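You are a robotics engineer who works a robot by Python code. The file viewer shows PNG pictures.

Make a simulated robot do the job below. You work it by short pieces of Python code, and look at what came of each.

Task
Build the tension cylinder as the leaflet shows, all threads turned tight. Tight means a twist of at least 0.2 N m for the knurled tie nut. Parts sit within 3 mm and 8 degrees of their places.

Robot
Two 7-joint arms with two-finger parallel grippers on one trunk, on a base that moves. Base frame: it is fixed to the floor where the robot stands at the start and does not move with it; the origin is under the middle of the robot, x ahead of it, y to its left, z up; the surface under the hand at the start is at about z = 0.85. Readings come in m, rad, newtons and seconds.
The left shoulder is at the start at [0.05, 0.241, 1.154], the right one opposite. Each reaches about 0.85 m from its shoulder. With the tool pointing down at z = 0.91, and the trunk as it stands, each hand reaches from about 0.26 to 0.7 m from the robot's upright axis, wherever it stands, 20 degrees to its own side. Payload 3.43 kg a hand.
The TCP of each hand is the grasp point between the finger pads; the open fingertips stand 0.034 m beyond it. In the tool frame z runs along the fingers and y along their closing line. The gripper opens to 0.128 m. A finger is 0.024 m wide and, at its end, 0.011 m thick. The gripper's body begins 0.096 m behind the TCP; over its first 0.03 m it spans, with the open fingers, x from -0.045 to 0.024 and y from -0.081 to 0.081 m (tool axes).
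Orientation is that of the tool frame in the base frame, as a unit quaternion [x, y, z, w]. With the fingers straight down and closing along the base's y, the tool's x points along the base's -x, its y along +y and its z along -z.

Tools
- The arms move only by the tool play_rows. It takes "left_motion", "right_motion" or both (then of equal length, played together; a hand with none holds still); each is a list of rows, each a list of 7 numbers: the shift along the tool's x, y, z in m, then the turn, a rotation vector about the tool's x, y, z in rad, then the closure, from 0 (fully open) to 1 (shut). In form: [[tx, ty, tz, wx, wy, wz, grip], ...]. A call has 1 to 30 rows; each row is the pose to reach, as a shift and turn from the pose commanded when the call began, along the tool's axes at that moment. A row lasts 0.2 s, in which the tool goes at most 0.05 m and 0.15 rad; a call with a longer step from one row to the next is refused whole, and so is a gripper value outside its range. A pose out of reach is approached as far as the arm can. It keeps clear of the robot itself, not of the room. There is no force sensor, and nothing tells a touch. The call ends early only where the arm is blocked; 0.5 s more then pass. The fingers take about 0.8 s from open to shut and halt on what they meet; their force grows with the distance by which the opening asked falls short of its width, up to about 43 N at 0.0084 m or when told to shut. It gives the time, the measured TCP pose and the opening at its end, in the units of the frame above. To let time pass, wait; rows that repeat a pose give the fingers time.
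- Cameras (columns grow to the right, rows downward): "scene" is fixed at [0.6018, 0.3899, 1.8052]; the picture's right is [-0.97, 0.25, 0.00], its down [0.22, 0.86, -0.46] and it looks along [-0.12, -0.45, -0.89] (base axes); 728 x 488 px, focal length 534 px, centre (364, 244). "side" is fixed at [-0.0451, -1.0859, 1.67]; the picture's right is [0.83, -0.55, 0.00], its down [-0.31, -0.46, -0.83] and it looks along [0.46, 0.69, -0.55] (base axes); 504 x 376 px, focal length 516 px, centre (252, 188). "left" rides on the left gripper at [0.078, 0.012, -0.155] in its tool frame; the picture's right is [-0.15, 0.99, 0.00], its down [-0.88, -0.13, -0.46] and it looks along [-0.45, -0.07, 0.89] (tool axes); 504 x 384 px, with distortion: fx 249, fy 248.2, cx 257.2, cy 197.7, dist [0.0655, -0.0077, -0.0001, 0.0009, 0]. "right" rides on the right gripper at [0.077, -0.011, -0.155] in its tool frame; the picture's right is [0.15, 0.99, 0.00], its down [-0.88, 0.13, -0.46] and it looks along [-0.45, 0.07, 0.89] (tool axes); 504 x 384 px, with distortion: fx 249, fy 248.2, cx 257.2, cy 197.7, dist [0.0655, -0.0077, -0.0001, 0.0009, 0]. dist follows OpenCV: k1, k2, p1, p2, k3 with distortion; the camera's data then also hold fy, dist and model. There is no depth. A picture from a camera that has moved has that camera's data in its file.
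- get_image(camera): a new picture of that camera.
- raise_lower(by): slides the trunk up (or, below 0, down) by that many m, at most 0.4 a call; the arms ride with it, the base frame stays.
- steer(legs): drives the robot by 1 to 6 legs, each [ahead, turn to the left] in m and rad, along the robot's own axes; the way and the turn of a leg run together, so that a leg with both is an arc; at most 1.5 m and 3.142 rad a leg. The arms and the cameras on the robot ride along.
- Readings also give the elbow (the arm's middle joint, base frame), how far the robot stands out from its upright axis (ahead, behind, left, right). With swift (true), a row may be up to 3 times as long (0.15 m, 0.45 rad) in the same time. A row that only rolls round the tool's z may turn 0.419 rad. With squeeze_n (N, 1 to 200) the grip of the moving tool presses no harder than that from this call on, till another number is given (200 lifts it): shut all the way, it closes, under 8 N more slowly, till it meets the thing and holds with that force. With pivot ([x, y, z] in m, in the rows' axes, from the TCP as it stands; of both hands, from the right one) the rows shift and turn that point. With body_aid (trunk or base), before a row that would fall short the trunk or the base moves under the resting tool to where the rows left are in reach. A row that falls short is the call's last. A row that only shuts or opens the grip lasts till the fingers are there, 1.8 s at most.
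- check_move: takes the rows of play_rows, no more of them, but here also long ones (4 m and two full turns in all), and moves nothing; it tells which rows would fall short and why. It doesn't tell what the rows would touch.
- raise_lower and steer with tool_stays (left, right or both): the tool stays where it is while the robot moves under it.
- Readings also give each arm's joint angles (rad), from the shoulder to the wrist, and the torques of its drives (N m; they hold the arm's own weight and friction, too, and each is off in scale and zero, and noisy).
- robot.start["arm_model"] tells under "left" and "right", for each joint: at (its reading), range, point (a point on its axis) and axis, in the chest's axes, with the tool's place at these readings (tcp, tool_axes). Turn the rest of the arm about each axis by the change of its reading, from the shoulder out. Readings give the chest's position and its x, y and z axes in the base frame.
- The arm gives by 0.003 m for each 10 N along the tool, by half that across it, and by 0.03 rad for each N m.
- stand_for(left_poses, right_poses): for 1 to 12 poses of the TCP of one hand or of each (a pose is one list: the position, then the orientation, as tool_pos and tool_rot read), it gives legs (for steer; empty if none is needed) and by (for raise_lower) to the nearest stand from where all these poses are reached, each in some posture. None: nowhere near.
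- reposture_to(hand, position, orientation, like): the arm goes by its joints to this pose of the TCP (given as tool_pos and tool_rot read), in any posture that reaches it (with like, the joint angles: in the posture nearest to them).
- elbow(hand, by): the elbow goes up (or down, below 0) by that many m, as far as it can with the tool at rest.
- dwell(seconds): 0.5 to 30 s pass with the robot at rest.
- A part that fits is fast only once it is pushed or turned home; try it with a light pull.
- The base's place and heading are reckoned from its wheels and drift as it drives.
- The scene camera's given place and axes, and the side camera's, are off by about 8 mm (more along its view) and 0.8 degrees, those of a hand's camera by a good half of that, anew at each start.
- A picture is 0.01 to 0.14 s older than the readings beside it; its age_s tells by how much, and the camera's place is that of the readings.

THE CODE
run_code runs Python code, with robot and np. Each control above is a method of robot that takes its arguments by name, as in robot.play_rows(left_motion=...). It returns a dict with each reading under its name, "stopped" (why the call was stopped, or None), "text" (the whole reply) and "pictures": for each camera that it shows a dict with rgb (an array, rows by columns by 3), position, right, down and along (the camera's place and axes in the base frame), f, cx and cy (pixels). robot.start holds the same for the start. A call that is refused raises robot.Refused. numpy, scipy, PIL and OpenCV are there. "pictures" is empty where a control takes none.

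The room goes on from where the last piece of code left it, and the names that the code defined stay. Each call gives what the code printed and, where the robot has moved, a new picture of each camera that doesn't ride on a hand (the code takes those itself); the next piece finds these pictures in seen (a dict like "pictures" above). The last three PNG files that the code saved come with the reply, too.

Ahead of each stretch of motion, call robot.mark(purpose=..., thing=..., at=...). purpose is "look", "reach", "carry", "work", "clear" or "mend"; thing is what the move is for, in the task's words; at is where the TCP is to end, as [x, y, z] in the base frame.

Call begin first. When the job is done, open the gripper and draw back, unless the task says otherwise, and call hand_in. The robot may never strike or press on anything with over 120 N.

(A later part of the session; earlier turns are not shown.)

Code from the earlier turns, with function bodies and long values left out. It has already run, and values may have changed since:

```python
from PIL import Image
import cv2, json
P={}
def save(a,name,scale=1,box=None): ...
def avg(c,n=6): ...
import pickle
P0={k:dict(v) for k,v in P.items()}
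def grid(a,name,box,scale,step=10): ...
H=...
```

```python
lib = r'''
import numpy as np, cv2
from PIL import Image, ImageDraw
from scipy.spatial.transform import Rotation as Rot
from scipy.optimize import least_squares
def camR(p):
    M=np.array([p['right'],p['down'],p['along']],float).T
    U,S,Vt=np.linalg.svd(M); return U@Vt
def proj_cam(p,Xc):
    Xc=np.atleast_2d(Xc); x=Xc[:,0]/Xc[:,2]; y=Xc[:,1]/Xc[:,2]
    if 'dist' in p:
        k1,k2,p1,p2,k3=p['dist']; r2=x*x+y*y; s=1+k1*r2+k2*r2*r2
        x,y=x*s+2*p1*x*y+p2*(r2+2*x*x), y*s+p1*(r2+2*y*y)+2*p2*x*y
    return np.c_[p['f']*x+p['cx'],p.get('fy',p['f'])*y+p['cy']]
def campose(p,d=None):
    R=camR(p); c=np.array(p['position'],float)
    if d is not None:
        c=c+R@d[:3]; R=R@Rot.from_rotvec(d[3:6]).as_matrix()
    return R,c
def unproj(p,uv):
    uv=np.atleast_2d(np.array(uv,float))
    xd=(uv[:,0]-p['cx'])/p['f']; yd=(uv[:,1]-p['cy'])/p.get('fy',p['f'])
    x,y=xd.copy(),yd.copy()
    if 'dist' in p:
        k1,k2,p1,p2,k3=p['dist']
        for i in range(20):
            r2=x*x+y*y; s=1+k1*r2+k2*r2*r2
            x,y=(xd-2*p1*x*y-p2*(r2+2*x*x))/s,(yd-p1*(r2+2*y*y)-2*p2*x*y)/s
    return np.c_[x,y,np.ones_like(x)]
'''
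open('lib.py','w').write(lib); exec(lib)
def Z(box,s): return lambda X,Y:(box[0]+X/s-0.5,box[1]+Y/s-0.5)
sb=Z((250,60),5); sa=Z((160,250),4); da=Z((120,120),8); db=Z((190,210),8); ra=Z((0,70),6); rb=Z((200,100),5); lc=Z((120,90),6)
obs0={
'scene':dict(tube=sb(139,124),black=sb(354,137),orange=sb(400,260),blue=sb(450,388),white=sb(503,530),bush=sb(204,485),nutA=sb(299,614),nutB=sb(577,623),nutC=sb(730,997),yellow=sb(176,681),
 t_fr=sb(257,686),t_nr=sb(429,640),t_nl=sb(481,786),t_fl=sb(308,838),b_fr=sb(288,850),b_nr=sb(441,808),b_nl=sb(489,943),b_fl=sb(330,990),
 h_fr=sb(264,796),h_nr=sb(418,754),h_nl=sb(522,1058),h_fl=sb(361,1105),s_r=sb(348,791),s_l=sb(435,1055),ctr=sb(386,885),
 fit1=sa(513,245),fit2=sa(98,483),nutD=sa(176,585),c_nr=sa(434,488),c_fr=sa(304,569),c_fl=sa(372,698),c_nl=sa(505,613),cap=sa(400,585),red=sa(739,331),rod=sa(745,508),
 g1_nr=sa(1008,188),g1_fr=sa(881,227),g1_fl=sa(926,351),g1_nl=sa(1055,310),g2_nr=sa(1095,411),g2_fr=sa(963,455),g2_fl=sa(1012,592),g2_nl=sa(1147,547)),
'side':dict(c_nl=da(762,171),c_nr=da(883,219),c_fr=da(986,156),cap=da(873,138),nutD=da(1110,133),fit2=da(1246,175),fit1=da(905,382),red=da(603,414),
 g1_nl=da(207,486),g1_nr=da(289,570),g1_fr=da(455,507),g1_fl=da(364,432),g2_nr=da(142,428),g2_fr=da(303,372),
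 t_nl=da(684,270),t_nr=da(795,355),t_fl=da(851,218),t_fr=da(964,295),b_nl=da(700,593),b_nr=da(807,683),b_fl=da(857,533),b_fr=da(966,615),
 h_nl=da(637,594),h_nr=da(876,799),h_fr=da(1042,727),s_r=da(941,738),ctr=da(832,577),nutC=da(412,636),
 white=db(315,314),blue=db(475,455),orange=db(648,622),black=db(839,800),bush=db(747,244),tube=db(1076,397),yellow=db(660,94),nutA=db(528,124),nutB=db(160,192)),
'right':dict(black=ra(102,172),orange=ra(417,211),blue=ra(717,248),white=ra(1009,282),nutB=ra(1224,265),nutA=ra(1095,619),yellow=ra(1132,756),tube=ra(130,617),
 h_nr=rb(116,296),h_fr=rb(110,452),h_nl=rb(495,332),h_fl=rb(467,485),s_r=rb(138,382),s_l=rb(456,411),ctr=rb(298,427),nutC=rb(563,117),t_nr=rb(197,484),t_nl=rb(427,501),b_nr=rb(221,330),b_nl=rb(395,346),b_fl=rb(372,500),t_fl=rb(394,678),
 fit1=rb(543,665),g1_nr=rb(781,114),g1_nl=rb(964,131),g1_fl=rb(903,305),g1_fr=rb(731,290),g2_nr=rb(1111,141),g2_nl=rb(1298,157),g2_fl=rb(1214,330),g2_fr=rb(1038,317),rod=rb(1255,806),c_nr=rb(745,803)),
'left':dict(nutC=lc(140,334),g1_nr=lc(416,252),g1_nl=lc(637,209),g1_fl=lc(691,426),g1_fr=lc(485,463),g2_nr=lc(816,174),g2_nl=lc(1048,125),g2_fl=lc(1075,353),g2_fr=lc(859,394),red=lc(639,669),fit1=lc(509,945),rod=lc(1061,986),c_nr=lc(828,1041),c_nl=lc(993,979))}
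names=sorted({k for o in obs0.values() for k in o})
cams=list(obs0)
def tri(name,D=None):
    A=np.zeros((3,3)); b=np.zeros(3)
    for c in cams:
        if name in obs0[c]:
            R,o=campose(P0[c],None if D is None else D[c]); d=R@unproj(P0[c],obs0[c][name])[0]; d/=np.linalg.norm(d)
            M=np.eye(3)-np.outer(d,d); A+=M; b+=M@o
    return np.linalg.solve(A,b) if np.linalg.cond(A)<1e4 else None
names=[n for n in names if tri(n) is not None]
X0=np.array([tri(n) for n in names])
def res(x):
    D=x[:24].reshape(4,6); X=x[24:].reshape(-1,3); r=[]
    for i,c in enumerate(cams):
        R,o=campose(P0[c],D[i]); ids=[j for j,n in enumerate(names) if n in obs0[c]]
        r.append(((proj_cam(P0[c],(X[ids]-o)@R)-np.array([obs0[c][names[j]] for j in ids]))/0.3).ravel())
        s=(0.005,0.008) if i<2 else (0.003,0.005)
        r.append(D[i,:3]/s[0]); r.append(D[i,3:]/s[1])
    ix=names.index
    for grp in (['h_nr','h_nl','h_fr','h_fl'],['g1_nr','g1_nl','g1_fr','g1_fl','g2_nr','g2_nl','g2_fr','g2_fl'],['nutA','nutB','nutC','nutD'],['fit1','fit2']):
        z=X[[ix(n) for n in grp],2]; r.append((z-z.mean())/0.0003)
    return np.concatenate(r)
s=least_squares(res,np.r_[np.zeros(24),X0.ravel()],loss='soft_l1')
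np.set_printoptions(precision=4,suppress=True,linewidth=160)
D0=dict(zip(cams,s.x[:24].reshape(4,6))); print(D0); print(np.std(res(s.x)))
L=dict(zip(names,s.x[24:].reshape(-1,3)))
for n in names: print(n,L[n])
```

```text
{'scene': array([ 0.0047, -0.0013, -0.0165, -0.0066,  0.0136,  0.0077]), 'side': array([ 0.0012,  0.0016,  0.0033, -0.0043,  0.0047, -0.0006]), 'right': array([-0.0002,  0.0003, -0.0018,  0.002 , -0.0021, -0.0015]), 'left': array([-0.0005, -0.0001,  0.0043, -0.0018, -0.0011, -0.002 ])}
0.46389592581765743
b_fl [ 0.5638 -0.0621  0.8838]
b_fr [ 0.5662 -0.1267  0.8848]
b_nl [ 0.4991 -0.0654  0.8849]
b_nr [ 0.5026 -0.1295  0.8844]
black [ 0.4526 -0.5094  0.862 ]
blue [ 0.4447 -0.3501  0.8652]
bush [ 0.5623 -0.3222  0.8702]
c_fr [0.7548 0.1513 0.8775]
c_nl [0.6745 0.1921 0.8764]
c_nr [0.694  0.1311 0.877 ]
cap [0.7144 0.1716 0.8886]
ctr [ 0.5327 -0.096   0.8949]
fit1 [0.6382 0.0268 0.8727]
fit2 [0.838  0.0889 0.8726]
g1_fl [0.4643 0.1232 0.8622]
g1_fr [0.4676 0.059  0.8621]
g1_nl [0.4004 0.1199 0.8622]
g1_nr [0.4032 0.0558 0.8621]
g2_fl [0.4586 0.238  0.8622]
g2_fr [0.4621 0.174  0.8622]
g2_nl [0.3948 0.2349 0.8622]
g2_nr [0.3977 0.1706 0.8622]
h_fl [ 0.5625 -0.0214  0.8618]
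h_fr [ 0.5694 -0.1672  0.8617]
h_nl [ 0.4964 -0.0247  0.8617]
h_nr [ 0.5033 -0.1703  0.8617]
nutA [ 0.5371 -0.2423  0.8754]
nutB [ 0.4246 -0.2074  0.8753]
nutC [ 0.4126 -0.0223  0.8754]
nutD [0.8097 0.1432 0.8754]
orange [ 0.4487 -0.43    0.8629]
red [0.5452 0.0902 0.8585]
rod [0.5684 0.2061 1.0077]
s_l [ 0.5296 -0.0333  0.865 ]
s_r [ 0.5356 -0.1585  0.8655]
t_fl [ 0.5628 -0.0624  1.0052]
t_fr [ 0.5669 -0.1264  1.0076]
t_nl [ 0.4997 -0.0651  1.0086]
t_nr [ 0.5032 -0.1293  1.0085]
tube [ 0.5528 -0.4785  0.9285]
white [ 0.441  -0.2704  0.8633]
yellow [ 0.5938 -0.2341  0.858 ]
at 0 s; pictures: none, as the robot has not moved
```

```python
for i in range(3):
    r=robot.get_image(camera='left'); p=r['pictures']['left']
    print({k:v for k,v in r.items() if k not in('pictures',)}); print(p['position'],p['right'],p['down'],p['along'])
def hit(c,uv,z,D=D0):
    R,o=campose(P0[c],D[c]); d=R@unproj(P0[c],uv)[0]; return o+d*(z-o[2])/d[2]
print('table',[hit('scene',uv,0.85) for uv in [(333,58),(505,483),(170,82),(165,480)]])
print('side table',[hit('side',uv,0.85) for uv in [(303,360),(469,252),(232,106),(120,175)]])
print('legs',hit('side',(143,331),0),hit('side',(185,258),0))
print('wheels',hit('side',(75,330),0.05),hit('side',(10,368),0.05),hit('scene',(535,390),0.08),hit('scene',(635,320),0.08))
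print('leaflet',hit('scene',(264,256),0.85),hit('scene',(170,290),0.85),hit('side',(388.5,268),0.85),hit('side',(265,191.5),0.85))
for n,(a,b) in dict(tl=((143,216),(308,91.5)),tr=((97.5,36),(447,148.5))).items():
    obs0['scene']['lf'+n]=a; obs0['side']['lf'+n]=b; print(n,tri('lf'+n,D0))
print('tray',[hit('scene',uv,0.875) for uv in [(194,295),(246,282),(261,350),(207,367)]])
down=[0,1,0,0]
for nm,pp in dict(fit2=[0.838,0.089,0.895],nutD=[0.81,0.143,0.895],cap=[0.714,0.172,0.9],fit1=[0.638,0.027,0.895]).items():
    print(nm,robot.stand_for(left_poses=[pp+down])['text'])
for nm,pp in dict(tube=[0.553,-0.478,0.93],black=[0.453,-0.509,0.89]).items():
    print(nm,robot.stand_for(right_poses=[pp+down])['text'])
```

```text
{'stopped': None, 'text': 'taken', 'taken': ''}
[0.3257 0.1866 1.2952] [ 0.1457  0.9893 -0.0026] [ 0.8816 -0.1286  0.4543] [ 0.4491 -0.0684 -0.8909]
{'stopped': None, 'text': 'taken', 'taken': ''}
[0.3257 0.1866 1.2952] [ 0.1457  0.9893 -0.0026] [ 0.8816 -0.1286  0.4543] [ 0.4491 -0.0684 -0.8909]
{'stopped': None, 'text': 'taken', 'taken': ''}
[0.3257 0.1866 1.2952] [ 0.1457  0.9893 -0.0026] [ 0.8816 -0.1286  0.4543] [ 0.4491 -0.0684 -0.8909]
table [array([ 0.3984, -0.606 ,  0.85  ]), array([0.3503, 0.4091, 0.85  ]), array([ 0.7974, -0.6282,  0.85  ]), array([0.8946, 0.2572, 0.85  ])]
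side table [array([ 0.395 , -0.6116,  0.85  ]), array([ 0.9242, -0.5884,  0.85  ]), array([0.8912, 0.4352, 0.85  ]), array([0.3571, 0.2073, 0.85  ])]
legs [0.3937 0.3593 0.    ] [0.7479 0.6641 0.    ]
wheels [0.1571 0.4714 0.05  ] [-0.1004  0.4273  0.05  ] [-0.0442  0.1879  0.08  ] [-0.472   0.0577  0.08  ]
leaflet [ 0.6621 -0.1089  0.85  ] [ 0.8522 -0.0832  0.85  ] [ 0.7206 -0.5205  0.85  ] [ 0.6646 -0.1023  0.85  ]
tl [ 0.8114 -0.087   1.112 ]
tr [ 0.8636 -0.5019  1.1123]
tray [array([ 0.8029, -0.0489,  0.875 ]), array([ 0.7037, -0.05  ,  0.875 ]), array([0.6994, 0.0889, 0.875 ]), array([0.7973, 0.0946, 0.875 ])]
fit2 legs: [[0.0, -0.464], [0.1677, 0.0], [0.0, -0.583]]
by: 0.0
nutD legs: [[0.15, 0.0], [0.0, -0.524]]
by: 0.0
cap legs: [[0.225, 0.0]]
by: 0.0
fit1 legs: [[0.15, 0.0]]
by: 0.0
tube legs: [[0.075, 0.0]]
by: 0.0
black legs: []
by: 0.0
at 0 s; pictures: scene, side
```

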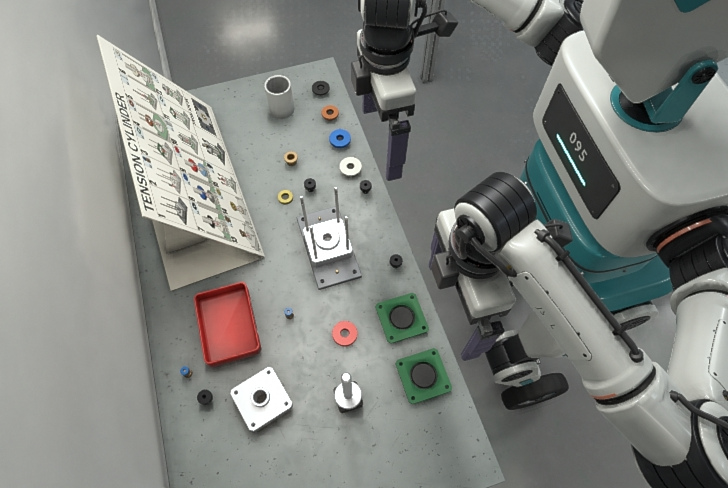

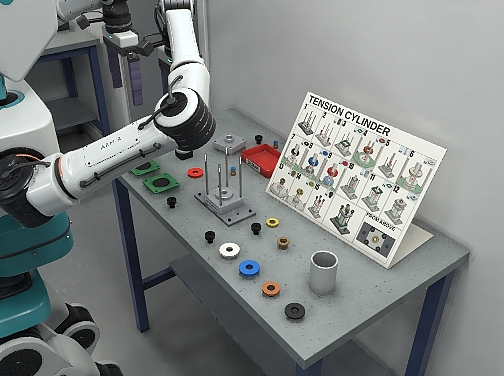

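```python
grid(P0['side']['rgb'],'a.png',(0,60,240,376),4,20)
grid(P0['scene']['rgb'],'b.png',(420,20,728,430),3,20)
def q_yaw(deg): return list((Rot.from_euler('z',deg,degrees=True)*Rot.from_quat([0,1,0,0])).as_quat())
Lp=[[0.838,0.089,0.895],[0.81,0.143,0.895],[0.714,0.172,0.9],[0.434,0.089,0.89],[0.428,0.204,0.89],[0.533,-0.096,1.08],[0.533,-0.096,0.92],[0.413,-0.022,0.895]]
Rp=[[0.553,-0.478,0.93],[0.453,-0.509,0.89],[0.441,-0.27,0.89],[0.425,-0.207,0.895],[0.533,-0.096,1.08],[0.533,-0.096,0.92],[0.533,-0.096,1.0],[0.594,-0.234,0.89]]
print(robot.stand_for(left_poses=[p+down for p in Lp],right_poses=[p+down for p in Rp])['text'])
print(robot.stand_for(left_poses=[p+down for p in Lp[2:]],right_poses=[p+down for p in Rp])['text'])
print(robot.stand_for(left_poses=[p+down for p in Lp[1:7]],right_poses=[p+down for p in Rp])['text'])
```

```text
legs: None
by: None
legs: [[0.0, -0.785], [0.2121, 0.0], [0.0, 0.785]]
by: 0.0
legs: None
by: None
at 0 s; pictures: scene, side, a.png, b.png
```

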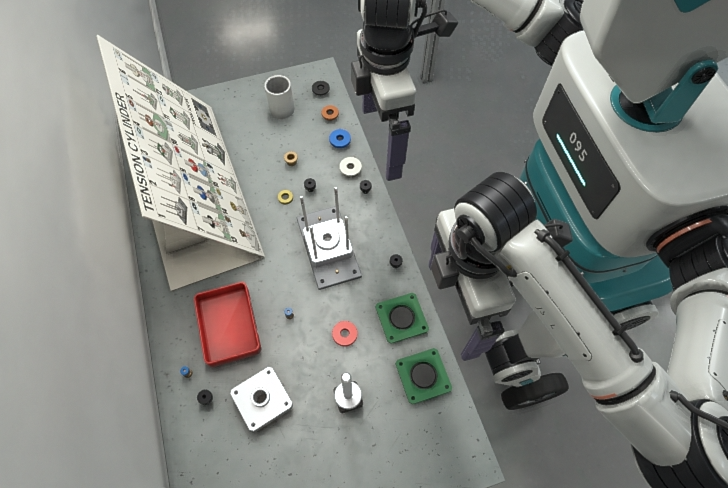

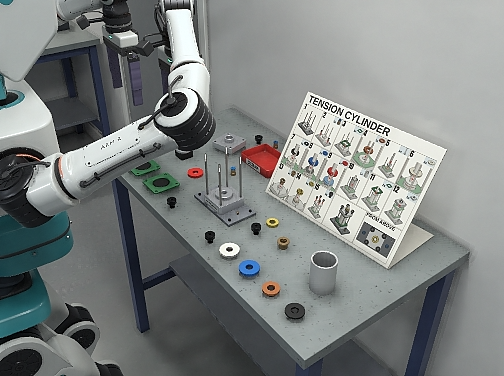

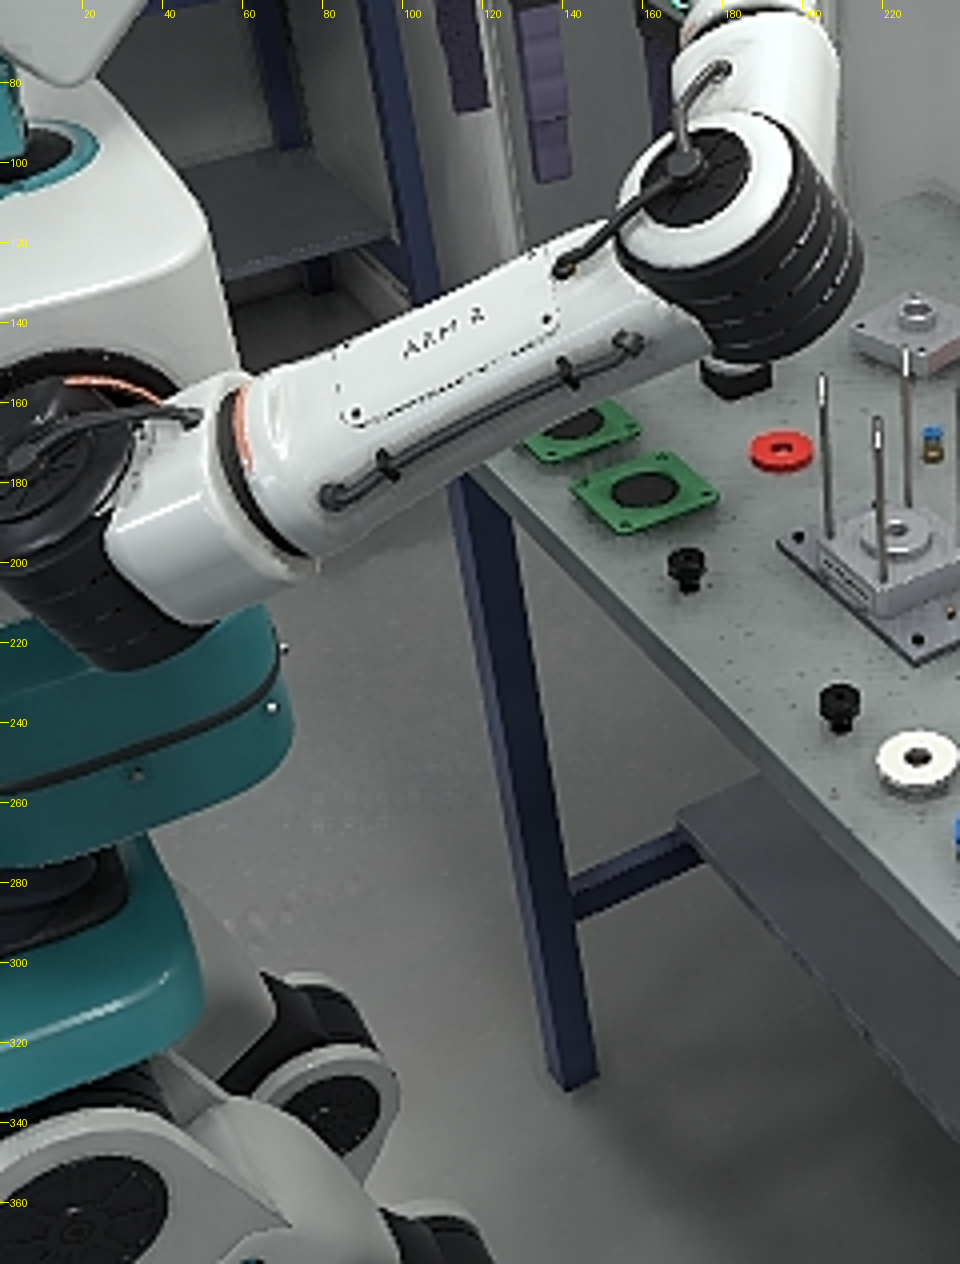

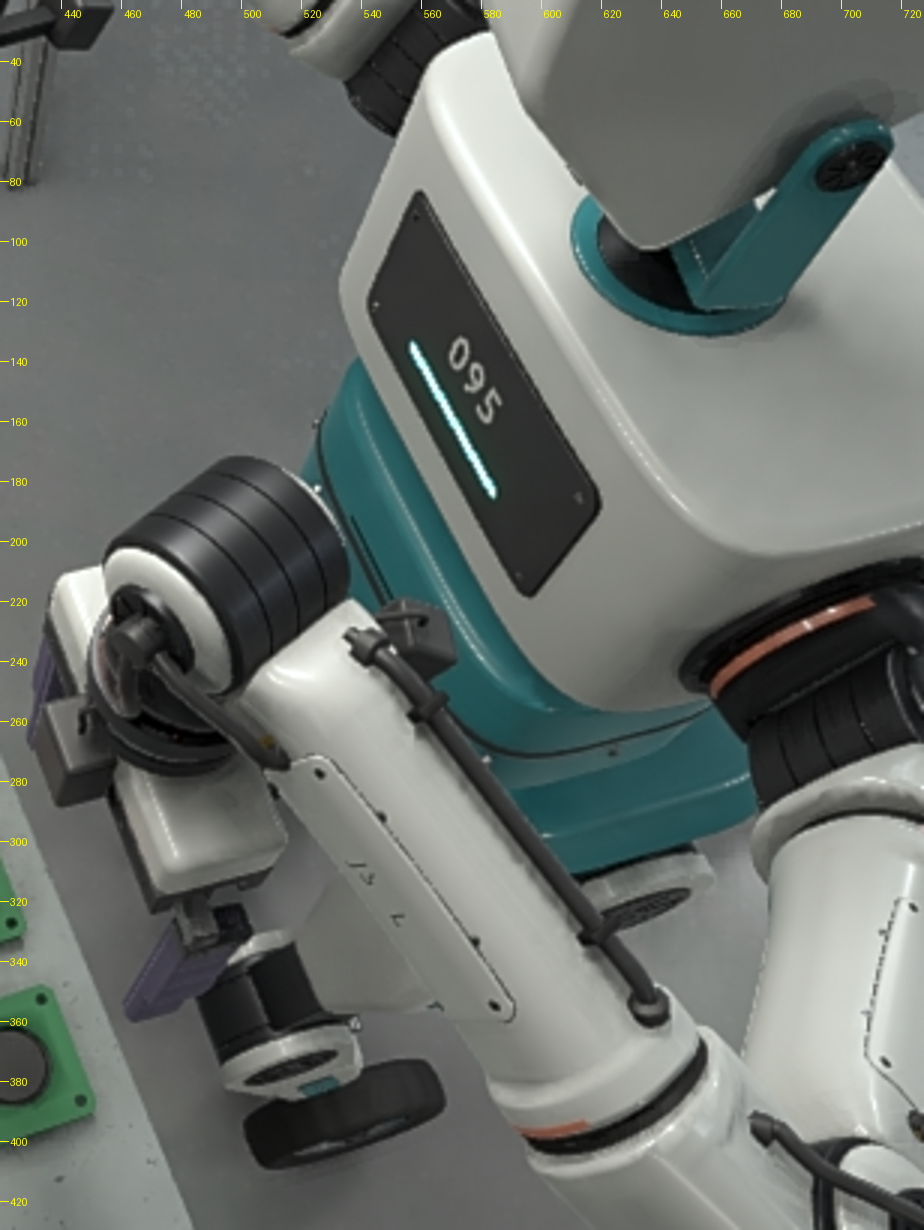

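```python
for n,(a,b) in dict(d1=((525.5,182),(67.5,236.5)),d2=((525,161),(70.5,221.5)),d3=((525.5,182),(70.5,221.5)),d4=((525,161),(67.5,236.5))).items():
    obs0['scene'][n]=a; obs0['side'][n]=b; X=tri(n,D0); R,o=campose(P0['side'],D0['side']); print(n,X,proj_cam(P0['side'],(X-o)@R)-b)
def hitp(c,uv,ax,val,D=D0):
    R,o=campose(P0[c],D[c]); d=R@unproj(P0[c],uv)[0]; return o+d*(val-o[ax])/d[ax]
for y in (-0.14,-0.1,-0.05):
  print('waist corner',hitp('side',(72,245),1,y),'hip',hitp('side',(50,308),1,y))
AM=robot.start['arm_model']
def fk(h,q,full=False):
    m=AM[h]; R=np.eye(3); t=np.zeros(3); pts=[];axs=[]
    for i in range(7):
        a=np.array(m['axis'][i]); a/=np.linalg.norm(a); p=np.array(m['point'][i])
        pts.append(R@p+t); axs.append(R@a)
        Ri=Rot.from_rotvec(a*(q[i]-m['at'][i])).as_matrix()
        t=t+R@(p-Ri@p); R=R@Ri
    T=Rot.from_matrix(np.array(m['tool_axes']).T).as_matrix()
    return (R@np.array(m['tcp'])+t,R@T,np.array(pts),np.array(axs)) if full else (R@np.array(m['tcp'])+t,R@T)
def ik(h,p,Rt,q0=None,marg=0.05):
    m=AM[h]; rg=np.array(m['range']); q0=np.array(m['at'] if q0 is None else q0)
    q0=np.clip(q0,rg[:,0]+marg+1e-3,rg[:,1]-marg-1e-3)
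    def f(q):
        a,b=fk(h,q); return np.r_[(a-p)*100,Rot.from_matrix(b@Rt.T).as_rotvec()*30,(q-q0)*0.01]
    s=least_squares(f,q0,bounds=(rg[:,0]+marg,rg[:,1]-marg),max_nfev=60)
    return s.x,np.linalg.norm(s.fun[:6])
def Rz(d): return Rot.from_euler('z',d,degrees=True).as_matrix()
RD=Rot.from_quat([0,1,0,0]).as_matrix()
for st in [(0.15,0,0,0),(0.18,0,-10,0),(0.17,-0.03,-15,0),(0.17,0,-15,0.05),(0.2,-0.05,-8,0)]:
    print(st)
    c=np.array([st[0],st[1],1.1536+st[3]]); B=Rz(st[2])
    for h,ps in (('left',Lp),('right',Rp)):
        for p in ps:
            q,e=ik(h,B.T@(np.array(p)-c),B.T@RD)
            print('  ',h,p,'%.2f'%e,np.round(q,2))
```

```text
d1 [ 0.1211 -0.0967  0.9273] [[0.0329 0.0029]]
d2 [ 0.1307 -0.1147  0.9774] [[-0.4942 -0.0483]]
d3 [ 0.1366 -0.0821  0.9542] [[-0.4725 -0.0461]]
d4 [ 0.1156 -0.1299  0.9521] [[0.0105 0.0009]]
waist corner [ 0.1187 -0.14    0.9336] hip [ 0.0394 -0.14    0.784 ]
waist corner [ 0.1255 -0.1     0.9026] hip [ 0.0429 -0.1     0.7466]
waist corner [ 0.1341 -0.05    0.8638] hip [ 0.0473 -0.05    0.6999]
(0.15, 0, 0, 0)
   left [0.838, 0.089, 0.895] 3.54 [ 1.53 -0.17 -1.54  0.13  1.53 -1.46  0.3 ]
   left [0.81, 0.143, 0.895] 0.54 [ 1.53 -0.1  -1.54  0.13  1.53 -1.53  0.23]
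   left [0.714, 0.172, 0.9] 0.00 [ 1.58  0.48 -1.65  1.25  1.6  -1.5   0.77]
   left [0.434, 0.089, 0.89] 0.00 [ 1.57  0.55 -1.68  2.32  1.5  -1.49  1.77]
   left [0.428, 0.204, 0.89] 0.65 [ 1.1   1.   -1.19  2.46  1.4  -1.75  1.41]
   left [0.533, -0.096, 1.08] 0.00 [ 1.97 -0.08 -1.51  1.35  1.96 -1.68  1.46]
   left [0.533, -0.096, 0.92] 0.00 [ 1.7  -0.06 -1.7   1.5   1.71 -1.45  1.55]
   left [0.413, -0.022, 0.895] 0.00 [ 1.69  0.12 -1.73  2.1   1.6  -1.38  1.97]
   right [0.553, -0.478, 0.93] 0.00 [ 1.72  1.44 -1.7   1.73 -1.55  1.59 -2.85]
   right [0.453, -0.509, 0.89] 0.00 [ 1.7   1.78 -1.77  1.97 -1.62  1.51 -2.94]
   right [0.441, -0.27, 0.89] 0.00 [ 1.62  1.3  -1.75  2.45 -1.66  1.48 -1.99]
   right [0.425, -0.207, 0.895] 0.95 [ 1.9   0.99 -2.02  2.46 -1.58  1.33 -1.71]
   right [0.533, -0.096, 1.08] 0.00 [ 1.92  0.53 -1.45  1.86 -1.19  1.76 -1.76]
   right [0.533, -0.096, 0.92] 0.00 [ 1.64  0.56 -1.64  2.   -1.53  1.52 -1.71]
   right [0.533, -0.096, 1.0] 0.00 [ 1.78  0.56 -1.54  1.96 -1.35  1.64 -1.73]
   right [0.594, -0.234, 0.89] 0.00 [ 1.59  0.89 -1.68  1.87 -1.59  1.47 -2.17]
(0.18, 0, -10, 0)
   left [0.838, 0.089, 0.895] 0.00 [ 1.56  0.29 -1.64  0.73  1.62 -1.51  0.61]
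   left [0.81, 0.143, 0.895] 0.00 [ 1.57  0.54 -1.64  1.06  1.6  -1.5   0.7 ]
   left [0.714, 0.172, 0.9] 0.00 [ 1.55  0.85 -1.6   1.63  1.56 -1.53  0.96]
   left [0.434, 0.089, 0.89] 1.92 [ 1.81  0.61 -1.92  2.46  1.57 -1.29  1.99]
   left [0.428, 0.204, 0.89] 6.27 [ 0.6   1.03 -0.67  2.46  1.42 -1.96  1.39]
   left [0.533, -0.096, 1.08] 0.00 [ 2.    0.14 -1.51  1.63  2.   -1.65  1.7 ]
   left [0.533, -0.096, 0.92] 0.00 [ 1.7   0.14 -1.69  1.77  1.68 -1.45  1.79]
   left [0.413, -0.022, 0.895] 0.00 [ 1.67  0.22 -1.73  2.29  1.56 -1.4   2.24]
   right [0.553, -0.478, 0.93] 0.00 [ 1.69  1.22 -1.68  1.7  -1.53  1.57 -2.84]
   right [0.453, -0.509, 0.89] 0.00 [ 1.67  1.56 -1.76  1.95 -1.6   1.49 -2.92]
   right [0.441, -0.27, 0.89] 0.00 [ 1.6   1.08 -1.72  2.41 -1.65  1.48 -1.99]
   right [0.425, -0.207, 0.895] 0.00 [ 1.56  0.85 -1.66  2.46 -1.65  1.52 -1.71]
   right [0.533, -0.096, 1.08] 0.00 [ 1.96  0.35 -1.47  1.8  -1.16  1.7  -1.81]
   right [0.533, -0.096, 0.92] 0.00 [ 1.64  0.36 -1.63  1.94 -1.53  1.51 -1.74]
   right [0.533, -0.096, 1.0] 0.00 [ 1.79  0.36 -1.53  1.91 -1.34  1.62 -1.76]
   right [0.594, -0.234, 0.89] 0.00 [ 1.58  0.68 -1.67  1.81 -1.58  1.48 -2.18]
(0.17, -0.03, -15, 0)
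   left [0.838, 0.089, 0.895] 0.00 [ 1.56  0.52 -1.63  0.9   1.6  -1.51  0.64]
   left [0.81, 0.143, 0.895] 0.00 [ 1.52  0.74 -1.56  1.16  1.54 -1.54  0.68]
   left [0.714, 0.172, 0.9] 0.00 [ 1.55  1.05 -1.59  1.69  1.55 -1.53  0.91]
   left [0.434, 0.089, 0.89] 4.35 [ 0.92  0.78 -1.06  2.46  1.39 -1.96  1.81]
   left [0.428, 0.204, 0.89] 7.12 [ 2.33  1.53 -2.52  2.46  1.58 -1.47  1.18]
   left [0.533, -0.096, 1.08] 0.00 [ 2.01  0.34 -1.53  1.78  2.02 -1.66  1.73]
   left [0.533, -0.096, 0.92] 0.00 [ 1.67  0.35 -1.66  1.93  1.63 -1.49  1.83]
   left [0.413, -0.022, 0.895] 0.00 [ 1.58  0.42 -1.68  2.43  1.5  -1.5   2.27]
   right [0.553, -0.478, 0.93] 0.00 [ 1.63  1.01 -1.61  1.64 -1.54  1.58 -2.78]
   right [0.453, -0.509, 0.89] 0.00 [ 1.65  1.35 -1.75  1.94 -1.59  1.47 -2.81]
   right [0.441, -0.27, 0.89] 0.00 [ 1.58  0.83 -1.69  2.3  -1.64  1.48 -1.93]
   right [0.425, -0.207, 0.895] 0.00 [ 1.57  0.62 -1.66  2.33 -1.63  1.51 -1.69]
   right [0.533, -0.096, 1.08] 0.00 [ 1.97  0.14 -1.49  1.63 -1.16  1.68 -1.88]
   right [0.533, -0.096, 0.92] 0.00 [ 1.7   0.15 -1.69  1.77 -1.46  1.44 -1.8 ]
   right [0.533, -0.096, 1.0] 0.00 [ 1.8   0.16 -1.55  1.73 -1.34  1.59 -1.82]
   right [0.594, -0.234, 0.89] 0.00 [ 1.59  0.45 -1.68  1.66 -1.56  1.47 -2.2 ]
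(0.17, 0, -15, 0.05)
   left [0.838, 0.089, 0.895] 0.00 [ 1.48  0.42 -1.66  0.8   1.6  -1.42  0.64]
   left [0.81, 0.143, 0.895] 0.00 [ 1.44  0.66 -1.57  1.11  1.51 -1.45  0.71]
   left [0.714, 0.172, 0.9] 0.00 [ 1.36  0.96 -1.49  1.66  1.44 -1.48  0.96]
   left [0.434, 0.089, 0.89] 1.99 [ 1.83  0.61 -2.21  2.46  1.36 -1.11  2.09]
   left [0.428, 0.204, 0.89] 5.96 [ 2.01  1.19 -2.52  2.46  1.37 -1.14  1.48]
   left [0.533, -0.096, 1.08] 0.00 [ 1.91  0.25 -1.58  1.76  1.91 -1.59  1.77]
   left [0.533, -0.096, 0.92] 0.00 [ 1.57  0.25 -1.72  1.82  1.53 -1.43  1.83]
   left [0.413, -0.022, 0.895] 0.00 [ 1.49  0.31 -1.8   2.3   1.35 -1.44  2.27]
   right [0.553, -0.478, 0.93] 0.00 [ 1.58  1.03 -1.71  1.56 -1.56  1.45 -2.87]
   right [0.453, -0.509, 0.89] 0.00 [ 1.57  1.34 -1.81  1.83 -1.64  1.33 -2.91]
   right [0.441, -0.27, 0.89] 0.00 [ 1.5   0.92 -1.79  2.26 -1.78  1.39 -2.03]
   right [0.425, -0.207, 0.895] 0.00 [ 1.47  0.72 -1.75  2.32 -1.8   1.44 -1.79]
   right [0.533, -0.096, 1.08] 0.00 [ 1.91  0.24 -1.58  1.75 -1.24  1.59 -1.89]
   right [0.533, -0.096, 0.92] 0.00 [ 1.58  0.24 -1.73  1.81 -1.6   1.42 -1.83]
   right [0.533, -0.096, 1.0] 0.00 [ 1.7   0.25 -1.6   1.82 -1.45  1.54 -1.84]
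   right [0.594, -0.234, 0.89] 0.00 [ 1.51  0.51 -1.74  1.64 -1.64  1.38 -2.26]
(0.2, -0.05, -8, 0)
   left [0.838, 0.089, 0.895] 0.00 [ 1.57  0.43 -1.66  0.93  1.63 -1.5   0.64]
   left [0.81, 0.143, 0.895] 0.00 [ 1.54  0.65 -1.59  1.18  1.56 -1.53  0.68]
   left [0.714, 0.172, 0.9] 0.00 [ 1.5   0.95 -1.53  1.71  1.53 -1.56  0.89]
   left [0.434, 0.089, 0.89] 4.84 [ 0.97  0.71 -1.13  2.46  1.4  -1.96  1.78]
   left [0.428, 0.204, 0.89] 7.22 [ 2.3   1.42 -2.52  2.46  1.61 -1.4   1.12]
   left [0.533, -0.096, 1.08] 0.00 [ 2.02  0.25 -1.5   1.81  2.03 -1.64  1.73]
   left [0.533, -0.096, 0.92] 0.00 [ 1.72  0.25 -1.7   1.96  1.67 -1.43  1.83]
   left [0.413, -0.022, 0.895] 0.00 [ 1.56  0.32 -1.66  2.46  1.49 -1.52  2.27]
   right [0.553, -0.478, 0.93] 0.00 [ 1.7   1.29 -1.68  1.92 -1.53  1.57 -2.66]
   right [0.453, -0.509, 0.89] 0.00 [ 1.68  1.65 -1.77  2.17 -1.63  1.5  -2.76]
   right [0.441, -0.27, 0.89] 0.99 [ 1.8   0.9  -1.94  2.46 -1.61  1.35 -1.74]
   right [0.425, -0.207, 0.895] 0.99 [ 1.23  0.64 -1.36  2.46 -1.72  1.79 -1.5 ]
   right [0.533, -0.096, 1.08] 0.00 [ 2.    0.25 -1.48  1.81 -1.12  1.65 -1.68]
   right [0.533, -0.096, 0.92] 0.00 [ 1.67  0.25 -1.65  1.95 -1.5   1.48 -1.58]
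   right [0.533, -0.096, 1.0] 0.00 [ 1.82  0.25 -1.55  1.92 -1.31  1.57 -1.62]
   right [0.594, -0.234, 0.89] 0.00 [ 1.59  0.63 -1.68  1.91 -1.59  1.47 -2.  ]
at 0 s; pictures: none, as the robot has not moved
```

```python
lib2 = r'''
import pickle
from scipy.spatial.transform import Slerp
def Rz(d): return Rot.from_euler('z',d,degrees=True).as_matrix()
def Ry(d): return Rot.from_euler('y',d,degrees=True).as_matrix()
def Rx(d): return Rot.from_euler('x',d,degrees=True).as_matrix()
RD=Rot.from_quat([0,1,0,0]).as_matrix()
def RT(yaw=0,pitch=0): 
    # yaw about up; pitch>0: fingers point forward (away from the camera side)
    return Rz(yaw)@Ry(-pitch)@RD
def rv(R): return Rot.from_matrix(R).as_rotvec()
def meas(h,r=None):
    r=r or ST['r']; return np.array(r[h+'_tool_pos'],float),Rot.from_quat(r[h+'_tool_rot']).as_matrix()
def upd(r):
    ST['r']={k:v for k,v in r.items() if k!='pictures'}; LOG.append(ST['r'])
    if r.get('stopped'): print('STOPPED',r['stopped'],r['text'][:600])
    return r
def show(h):
    p,R=meas(h); r=ST['r']; e=Rot.from_matrix(R@RD.T).as_euler('ZYX',degrees=True)
    print(h,'t',r['t'],'p',p,'ypr',np.round(e,2),'w',r[h+'_gripper_width'],'q',r[h+'_joint angles'],'tau',r[h+'_joint torques'])
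    pc,Rc=CMD[h]; print('   meas-cmd mm',np.round((p-pc)*1000,2),'mrad',np.round(rv(R@Rc.T)*1000,1),'base',r['robot x, y, heading'],'chest',r['chest position'])
def G(w): return float(np.clip(1-w/0.128,0,1))
def dense(p0,R0,g0,wps,blend):
    P=[np.array(p0,float)]; Rs=[R0]; Gs=[g0]
    for w in wps:
        P.append(np.array(w[0],float)); Rs.append(Rs[-1] if len(w)<2 or w[1] is None else w[1]); Gs.append(Gs[-1] if len(w)<3 or w[2] is None else w[2])
    n=len(P)-1; N=200
    u=np.linspace(0,n,n*N+1); P=np.array(P)
    pos=np.array([np.interp(u,np.arange(n+1),P[:,k]) for k in range(3)]).T
    ln=np.linalg.norm(np.diff(P,axis=0),axis=1)
    for i in range(1,n):
        b=blend[i-1] if hasattr(blend,'__len__') else blend
        if b<=0 or ln[i-1]<1e-4 or ln[i]<1e-4: continue
        a0=min(0.5,b/ln[i-1]); a1=min(0.5,b/ln[i]); i0=int(round((i-a0)*N)); i1=int(round((i+a1)*N)); A,C=pos[i0].copy(),pos[i1].copy()
        t=np.interp(np.arange(i0,i1+1),[i0,i*N,i1],[0,0.5,1])[:,None]
        pos[i0:i1+1]=(1-t)**2*A+2*t*(1-t)*P[i]+t*t*C
    rot=Slerp(np.arange(n+1),Rot.from_matrix(np.array(Rs)))(u)
    return pos,rot,np.interp(u,np.arange(n+1),Gs)
def timing(pos,rot,v,w):
    dp=np.linalg.norm(np.diff(pos,axis=0),axis=1); dr=(rot[:-1].inv()*rot[1:]).magnitude()
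    return np.r_[0,np.cumsum(np.maximum(np.maximum(dp/v,dr/w),1e-7))]
def ease(n):
    if n<=3: return np.arange(1,n+1)/n
    s=np.ones(n); s[0]=0.5; s[-1]=0.35
    if n>5: s[-2]=0.7; s[0]=0.4; s[1]=0.8
    return np.cumsum(s)/s.sum()
def nrows(T):
    n=1
    while np.max(np.diff(np.r_[0,ease(n)]))*T>1.0: n+=1
    return n
def plan(h,wps,v=0.042,w=0.135,blend=0.04,n=None,ref='meas'):
    p0,R0=meas(h) if ref=='meas' else CMD[h]
    pos,rot,g=dense(p0,R0,GR[h],wps,blend); T=timing(pos,rot,v,w)
    n=max(n or 1,nrows(T[-1])); ts=ease(n)*T[-1]
    k=np.interp(ts,T,np.arange(len(T))); rows=[]
    for kk in k:
        i=min(int(kk),len(T)-2); f=kk-i; p=pos[i]*(1-f)+pos[i+1]*f
        R=(rot[i]*Rot.from_rotvec((rot[i].inv()*rot[i+1]).as_rotvec()*f)).as_matrix()
        rows.append([*(R0.T@(p-p0)),*rv(R0.T@R),float(np.clip(g[i]*(1-f)+g[i+1]*f,0,1))])
    return [[float(x) for x in r] for r in rows]
def play(rows,**kw):
    r=robot.play_rows(**{h+'_motion':rows[h] for h in rows},**kw)
    for h in rows:
        l=np.array(rows[h][-1]); p,R=CMD[h]; CMD[h]=(p+R@l[:3],R@Rot.from_rotvec(l[3:6]).as_matrix()); GR[h]=float(l[6])
    return upd(r)
def move(left=None,right=None,check=False,pk={},**kw):
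    W={h:x for h,x in (('left',left),('right',right)) if x is not None}
    n=max(len(plan(h,W[h],**kw)) for h in W); kw['n']=n
    rows={h:plan(h,W[h],**kw) for h in W}
    if check:
        print(n,'rows',robot.check_move(**{h+'_motion':rows[h] for h in rows})['text']); return rows
    assert n<=30,n
    return play(rows,**pk)
def grip(h,g,**kw): return play({h:[[0,0,0,0,0,0,float(g)]]},**kw)
def snap(c,n=4,tag=''):
    ps=[robot.get_image(camera=c)['pictures'][c] for i in range(n+1)][1:]
    p=dict(ps[-1]); p['rgb']=np.mean([q['rgb'].astype(float) for q in ps],0).round().astype(np.uint8)
    p['cam']=c; p['tag']=tag; p['stand']=ST['stand']; p['r']=ST['r']; p['id']=len(V)
    if c in CMD: p['cmd']=CMD[c]
    V.append(p); pickle.dump(p,open('v%03d.pkl'%p['id'],'wb')); return p
'''
open('lib2.py','w').write(lib2); exec(lib2)
LOG=[]; V=[]; ST={'r':{k:v for k,v in robot.start.items() if k not in('pictures','arm_model')},'stand':0}
CMD={h:meas(h) for h in ('left','right')}; GR={'left':0.0,'right':0.0}
for c in ['scene','side','left','right']:
    p=dict(P0[c]); p.update(cam=c,tag='start',stand=0,r=ST['r'],id=len(V)); V.append(p)
    if c in CMD: p['cmd']=CMD[c]
robot.mark(purpose='reach',thing='fittings',at=[0.533,0.178,1.139])
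r=upd(robot.steer(legs=[[0.13,0.0]])); print(r['text']); ST['stand']=1
CMD={h:meas(h) for h in ('left','right')}
a=snap('left'); b=snap('right')
for p in (V[2],V[3],a,b):
    t,R=meas(p['cam'],p['r']); print(p['cam'],R.T@(p['position']-t),rv(R.T@camR(p)))
save(a['rgb'],'l.png',2); save(b['rgb'],'r.png',2)
```

```text
t: 1.7
left_tool_pos: [0.5315, 0.1765, 1.139]
left_tool_rot: [0.0, 1.0, -0.001, 0.0]
left_gripper_width: 0.128
left_joint angles: [2.033, 0.7, -1.442, 1.749, 2.018, -1.909, 1.15]
left_joint torques: [12.48, -0.2, 5.32, -0.38, -0.17, -0.07, 0.22]
left_elbow: [0.4013, 0.4248, 1.2667]
right_tool_pos: [0.5539, -0.116, 1.1617]
right_tool_rot: [0.001, 1.0, 0.001, 0.001]
right_gripper_width: 0.128
right_joint angles: [2.032, 0.48, -1.408, 1.55, -1.145, 1.932, -1.957]
right_joint torques: [12.9, -0.04, 4.97, -2.16, -0.03, 0.02, 0.08]
right_elbow: [0.4342, -0.3656, 1.2821]
trunk travel left (down, up): [-0.325, 0.076]
robot x, y, heading: [0.1315, -0.0018, -0.001]
stands out: [0.469, 0.28, 0.49, 0.432]
chest position: [0.1305, -0.0002, 1.1538]
chest axes: [[1.0, -0.0002, 0.0004], [0.0002, 1.0, 0.0], [-0.0004, 0.0, 1.0]]
left [ 0.077   0.0088 -0.1559] [-0.3481 -0.4042  1.6815]
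right [ 0.0777 -0.0098 -0.1556] [-0.3875 -0.335   1.3944]
left [ 0.0762  0.0094 -0.1572] [-0.3492 -0.4061  1.6827]
right [ 0.0781 -0.0119 -0.155 ] [-0.3892 -0.3372  1.3959]
at 2 s; pictures: scene, side, l.png, r.png
```

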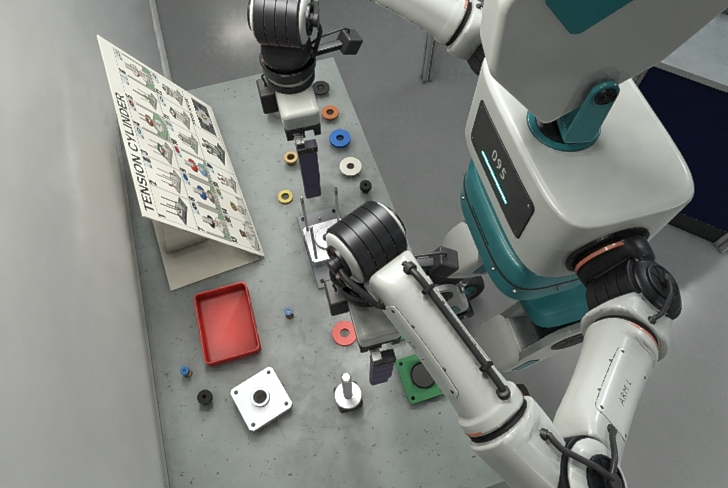

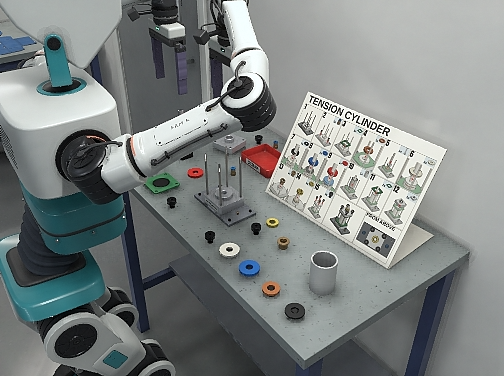

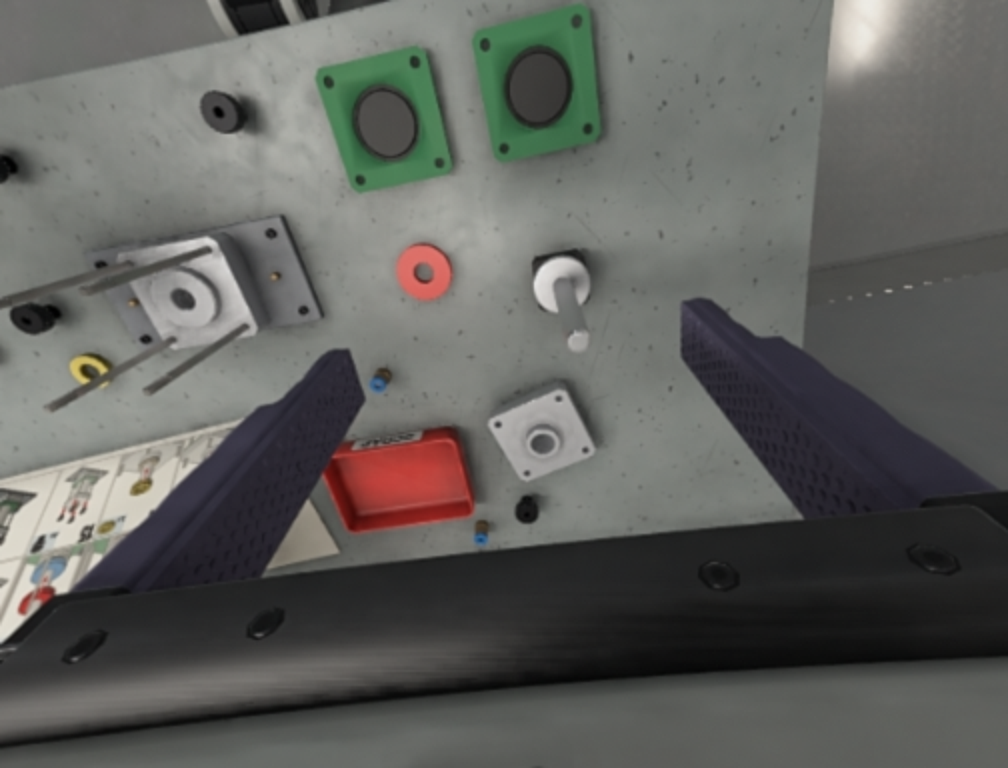

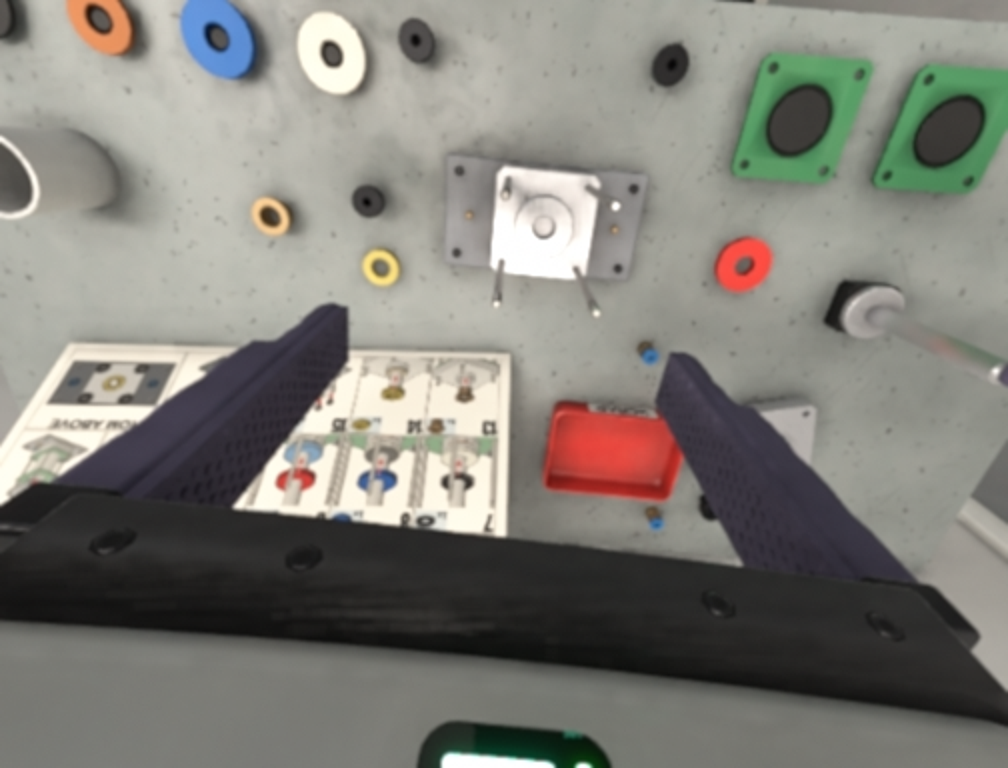

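```python
CT={'left':np.array([0.078,0.012,-0.155]),'right':np.array([0.077,-0.011,-0.155])}
Rl=RT(7,32); pl=np.array([0.575,-0.245,1.14])-Rl@CT['right']
A=np.array([0.6646,-0.1023,0.85]); B=np.array([0.7206,-0.5205,0.85]); C=np.array([0.8114,-0.087,1.112])
nL=np.cross(B-A,C-A); nL/=np.linalg.norm(nL); nL*=np.sign(nL[2]); print(nL,pl)
for o in ([0.012,0.075,0.034],[-0.012,0.075,0.034],[-0.012,-0.075,0.034],[-0.045,0.081,-0.096],[-0.045,-0.081,-0.096]): print((pl+Rl@np.array(o)-A)@nL)
WL=[([0.66,0.14,1.11],RT(0,10)),([0.765,0.10,1.02],RT(0,22))]
WR=[(pl,Rl)]
_=move(left=WL,right=WR,check=True)
```

```text
[-0.8636 -0.1156  0.4907] [ 0.72   -0.2161  1.0494]
0.0383200315852318
0.02682653860377958
0.028256700770287982
0.12508239433273635
0.12662696947256538
9 rows every row is in reach
at 2 s; pictures: scene, side
```

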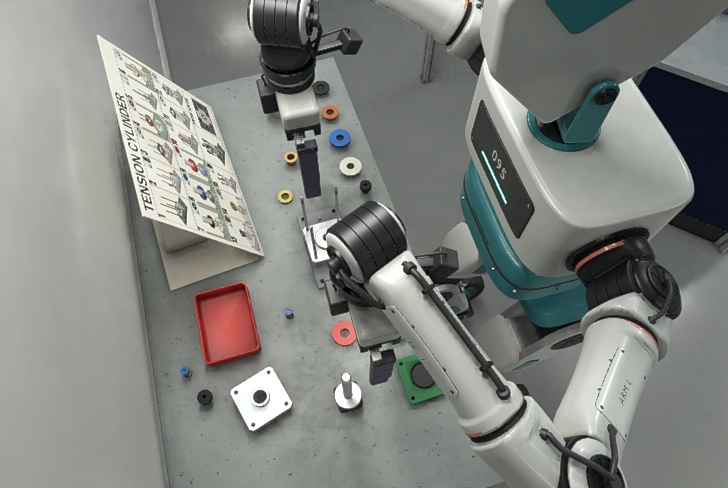

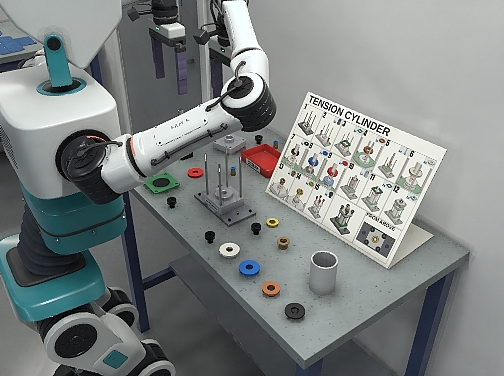

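```python
pl2=pl+0.012*nL
robot.mark(purpose='look',thing='leaflet',at=[float(x) for x in pl2])
move(left=WL,right=[(pl2,Rl)]); show('left'); show('right')
a=snap('left'); b=snap('right',8)
for p in (a,b):
    t,R=meas(p['cam'],p['r']); print(p['cam'],R.T@(p['position']-t),rv(R.T@camR(p)))
def project(p,X,d=None):
    R,o=campose(p,d); return proj_cam(p,(np.atleast_2d(X)-o)@R)
def rect(p,O,U,W,nu,nw,name=None,d=None):
    uu,ww=np.meshgrid((np.arange(nu)+.5)/nu,(np.arange(nw)+.5)/nw)
    X=O+uu.reshape(-1,1)*U+ww.reshape(-1,1)*W; m=project(p,X,d).astype(np.float32).reshape(nw,nu,2)
    im=cv2.remap(p['rgb'],m[...,0],m[...,1],cv2.INTER_CUBIC)
    if name: save(im,name)
    return im
rect(b,C,B-A,A-C,1500,1070,'c.png')
save(a['rgb'],'l.png',2); save(b['rgb'][::-1,::-1],'r.png',2)
```

```text
left t 4.0 p [0.7653 0.1012 1.0205] ypr [ -0.02 -21.79   0.12] w 0.128 q [1.822, 0.314, -1.705, 1.204, 1.513, -1.368, 0.904] tau [16.9, 1.18, 5.71, 0.56, -0.58, 0.25, 0.23]
   meas-cmd mm [0.3 1.2 0.5] mrad [2.  3.7 0.4] base [0.1319, -0.0017, -0.001] chest [0.1311, -0.0006, 1.1527]
right t 4.0 p [ 0.7115 -0.2176  1.0554] ypr [  7.15 -31.75  -0.01] w 0.128 q [1.874, 0.838, -1.648, 1.759, -1.749, 1.295, -2.307] tau [12.66, -0.87, 6.34, -1.58, -0.52, -0.44, 0.1]
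   meas-cmd mm [ 1.87 -0.1   0.16] mrad [-0.7  4.3  2.6] base [0.1319, -0.0017, -0.001] chest [0.1311, -0.0006, 1.1527]
left [ 0.0766  0.0081 -0.1556] [-0.3523 -0.4032  1.6826]
right [ 0.079  -0.0103 -0.155 ] [-0.3883 -0.338   1.393 ]
at 4 s; pictures: scene, side, c.png, l.png, r.png
```

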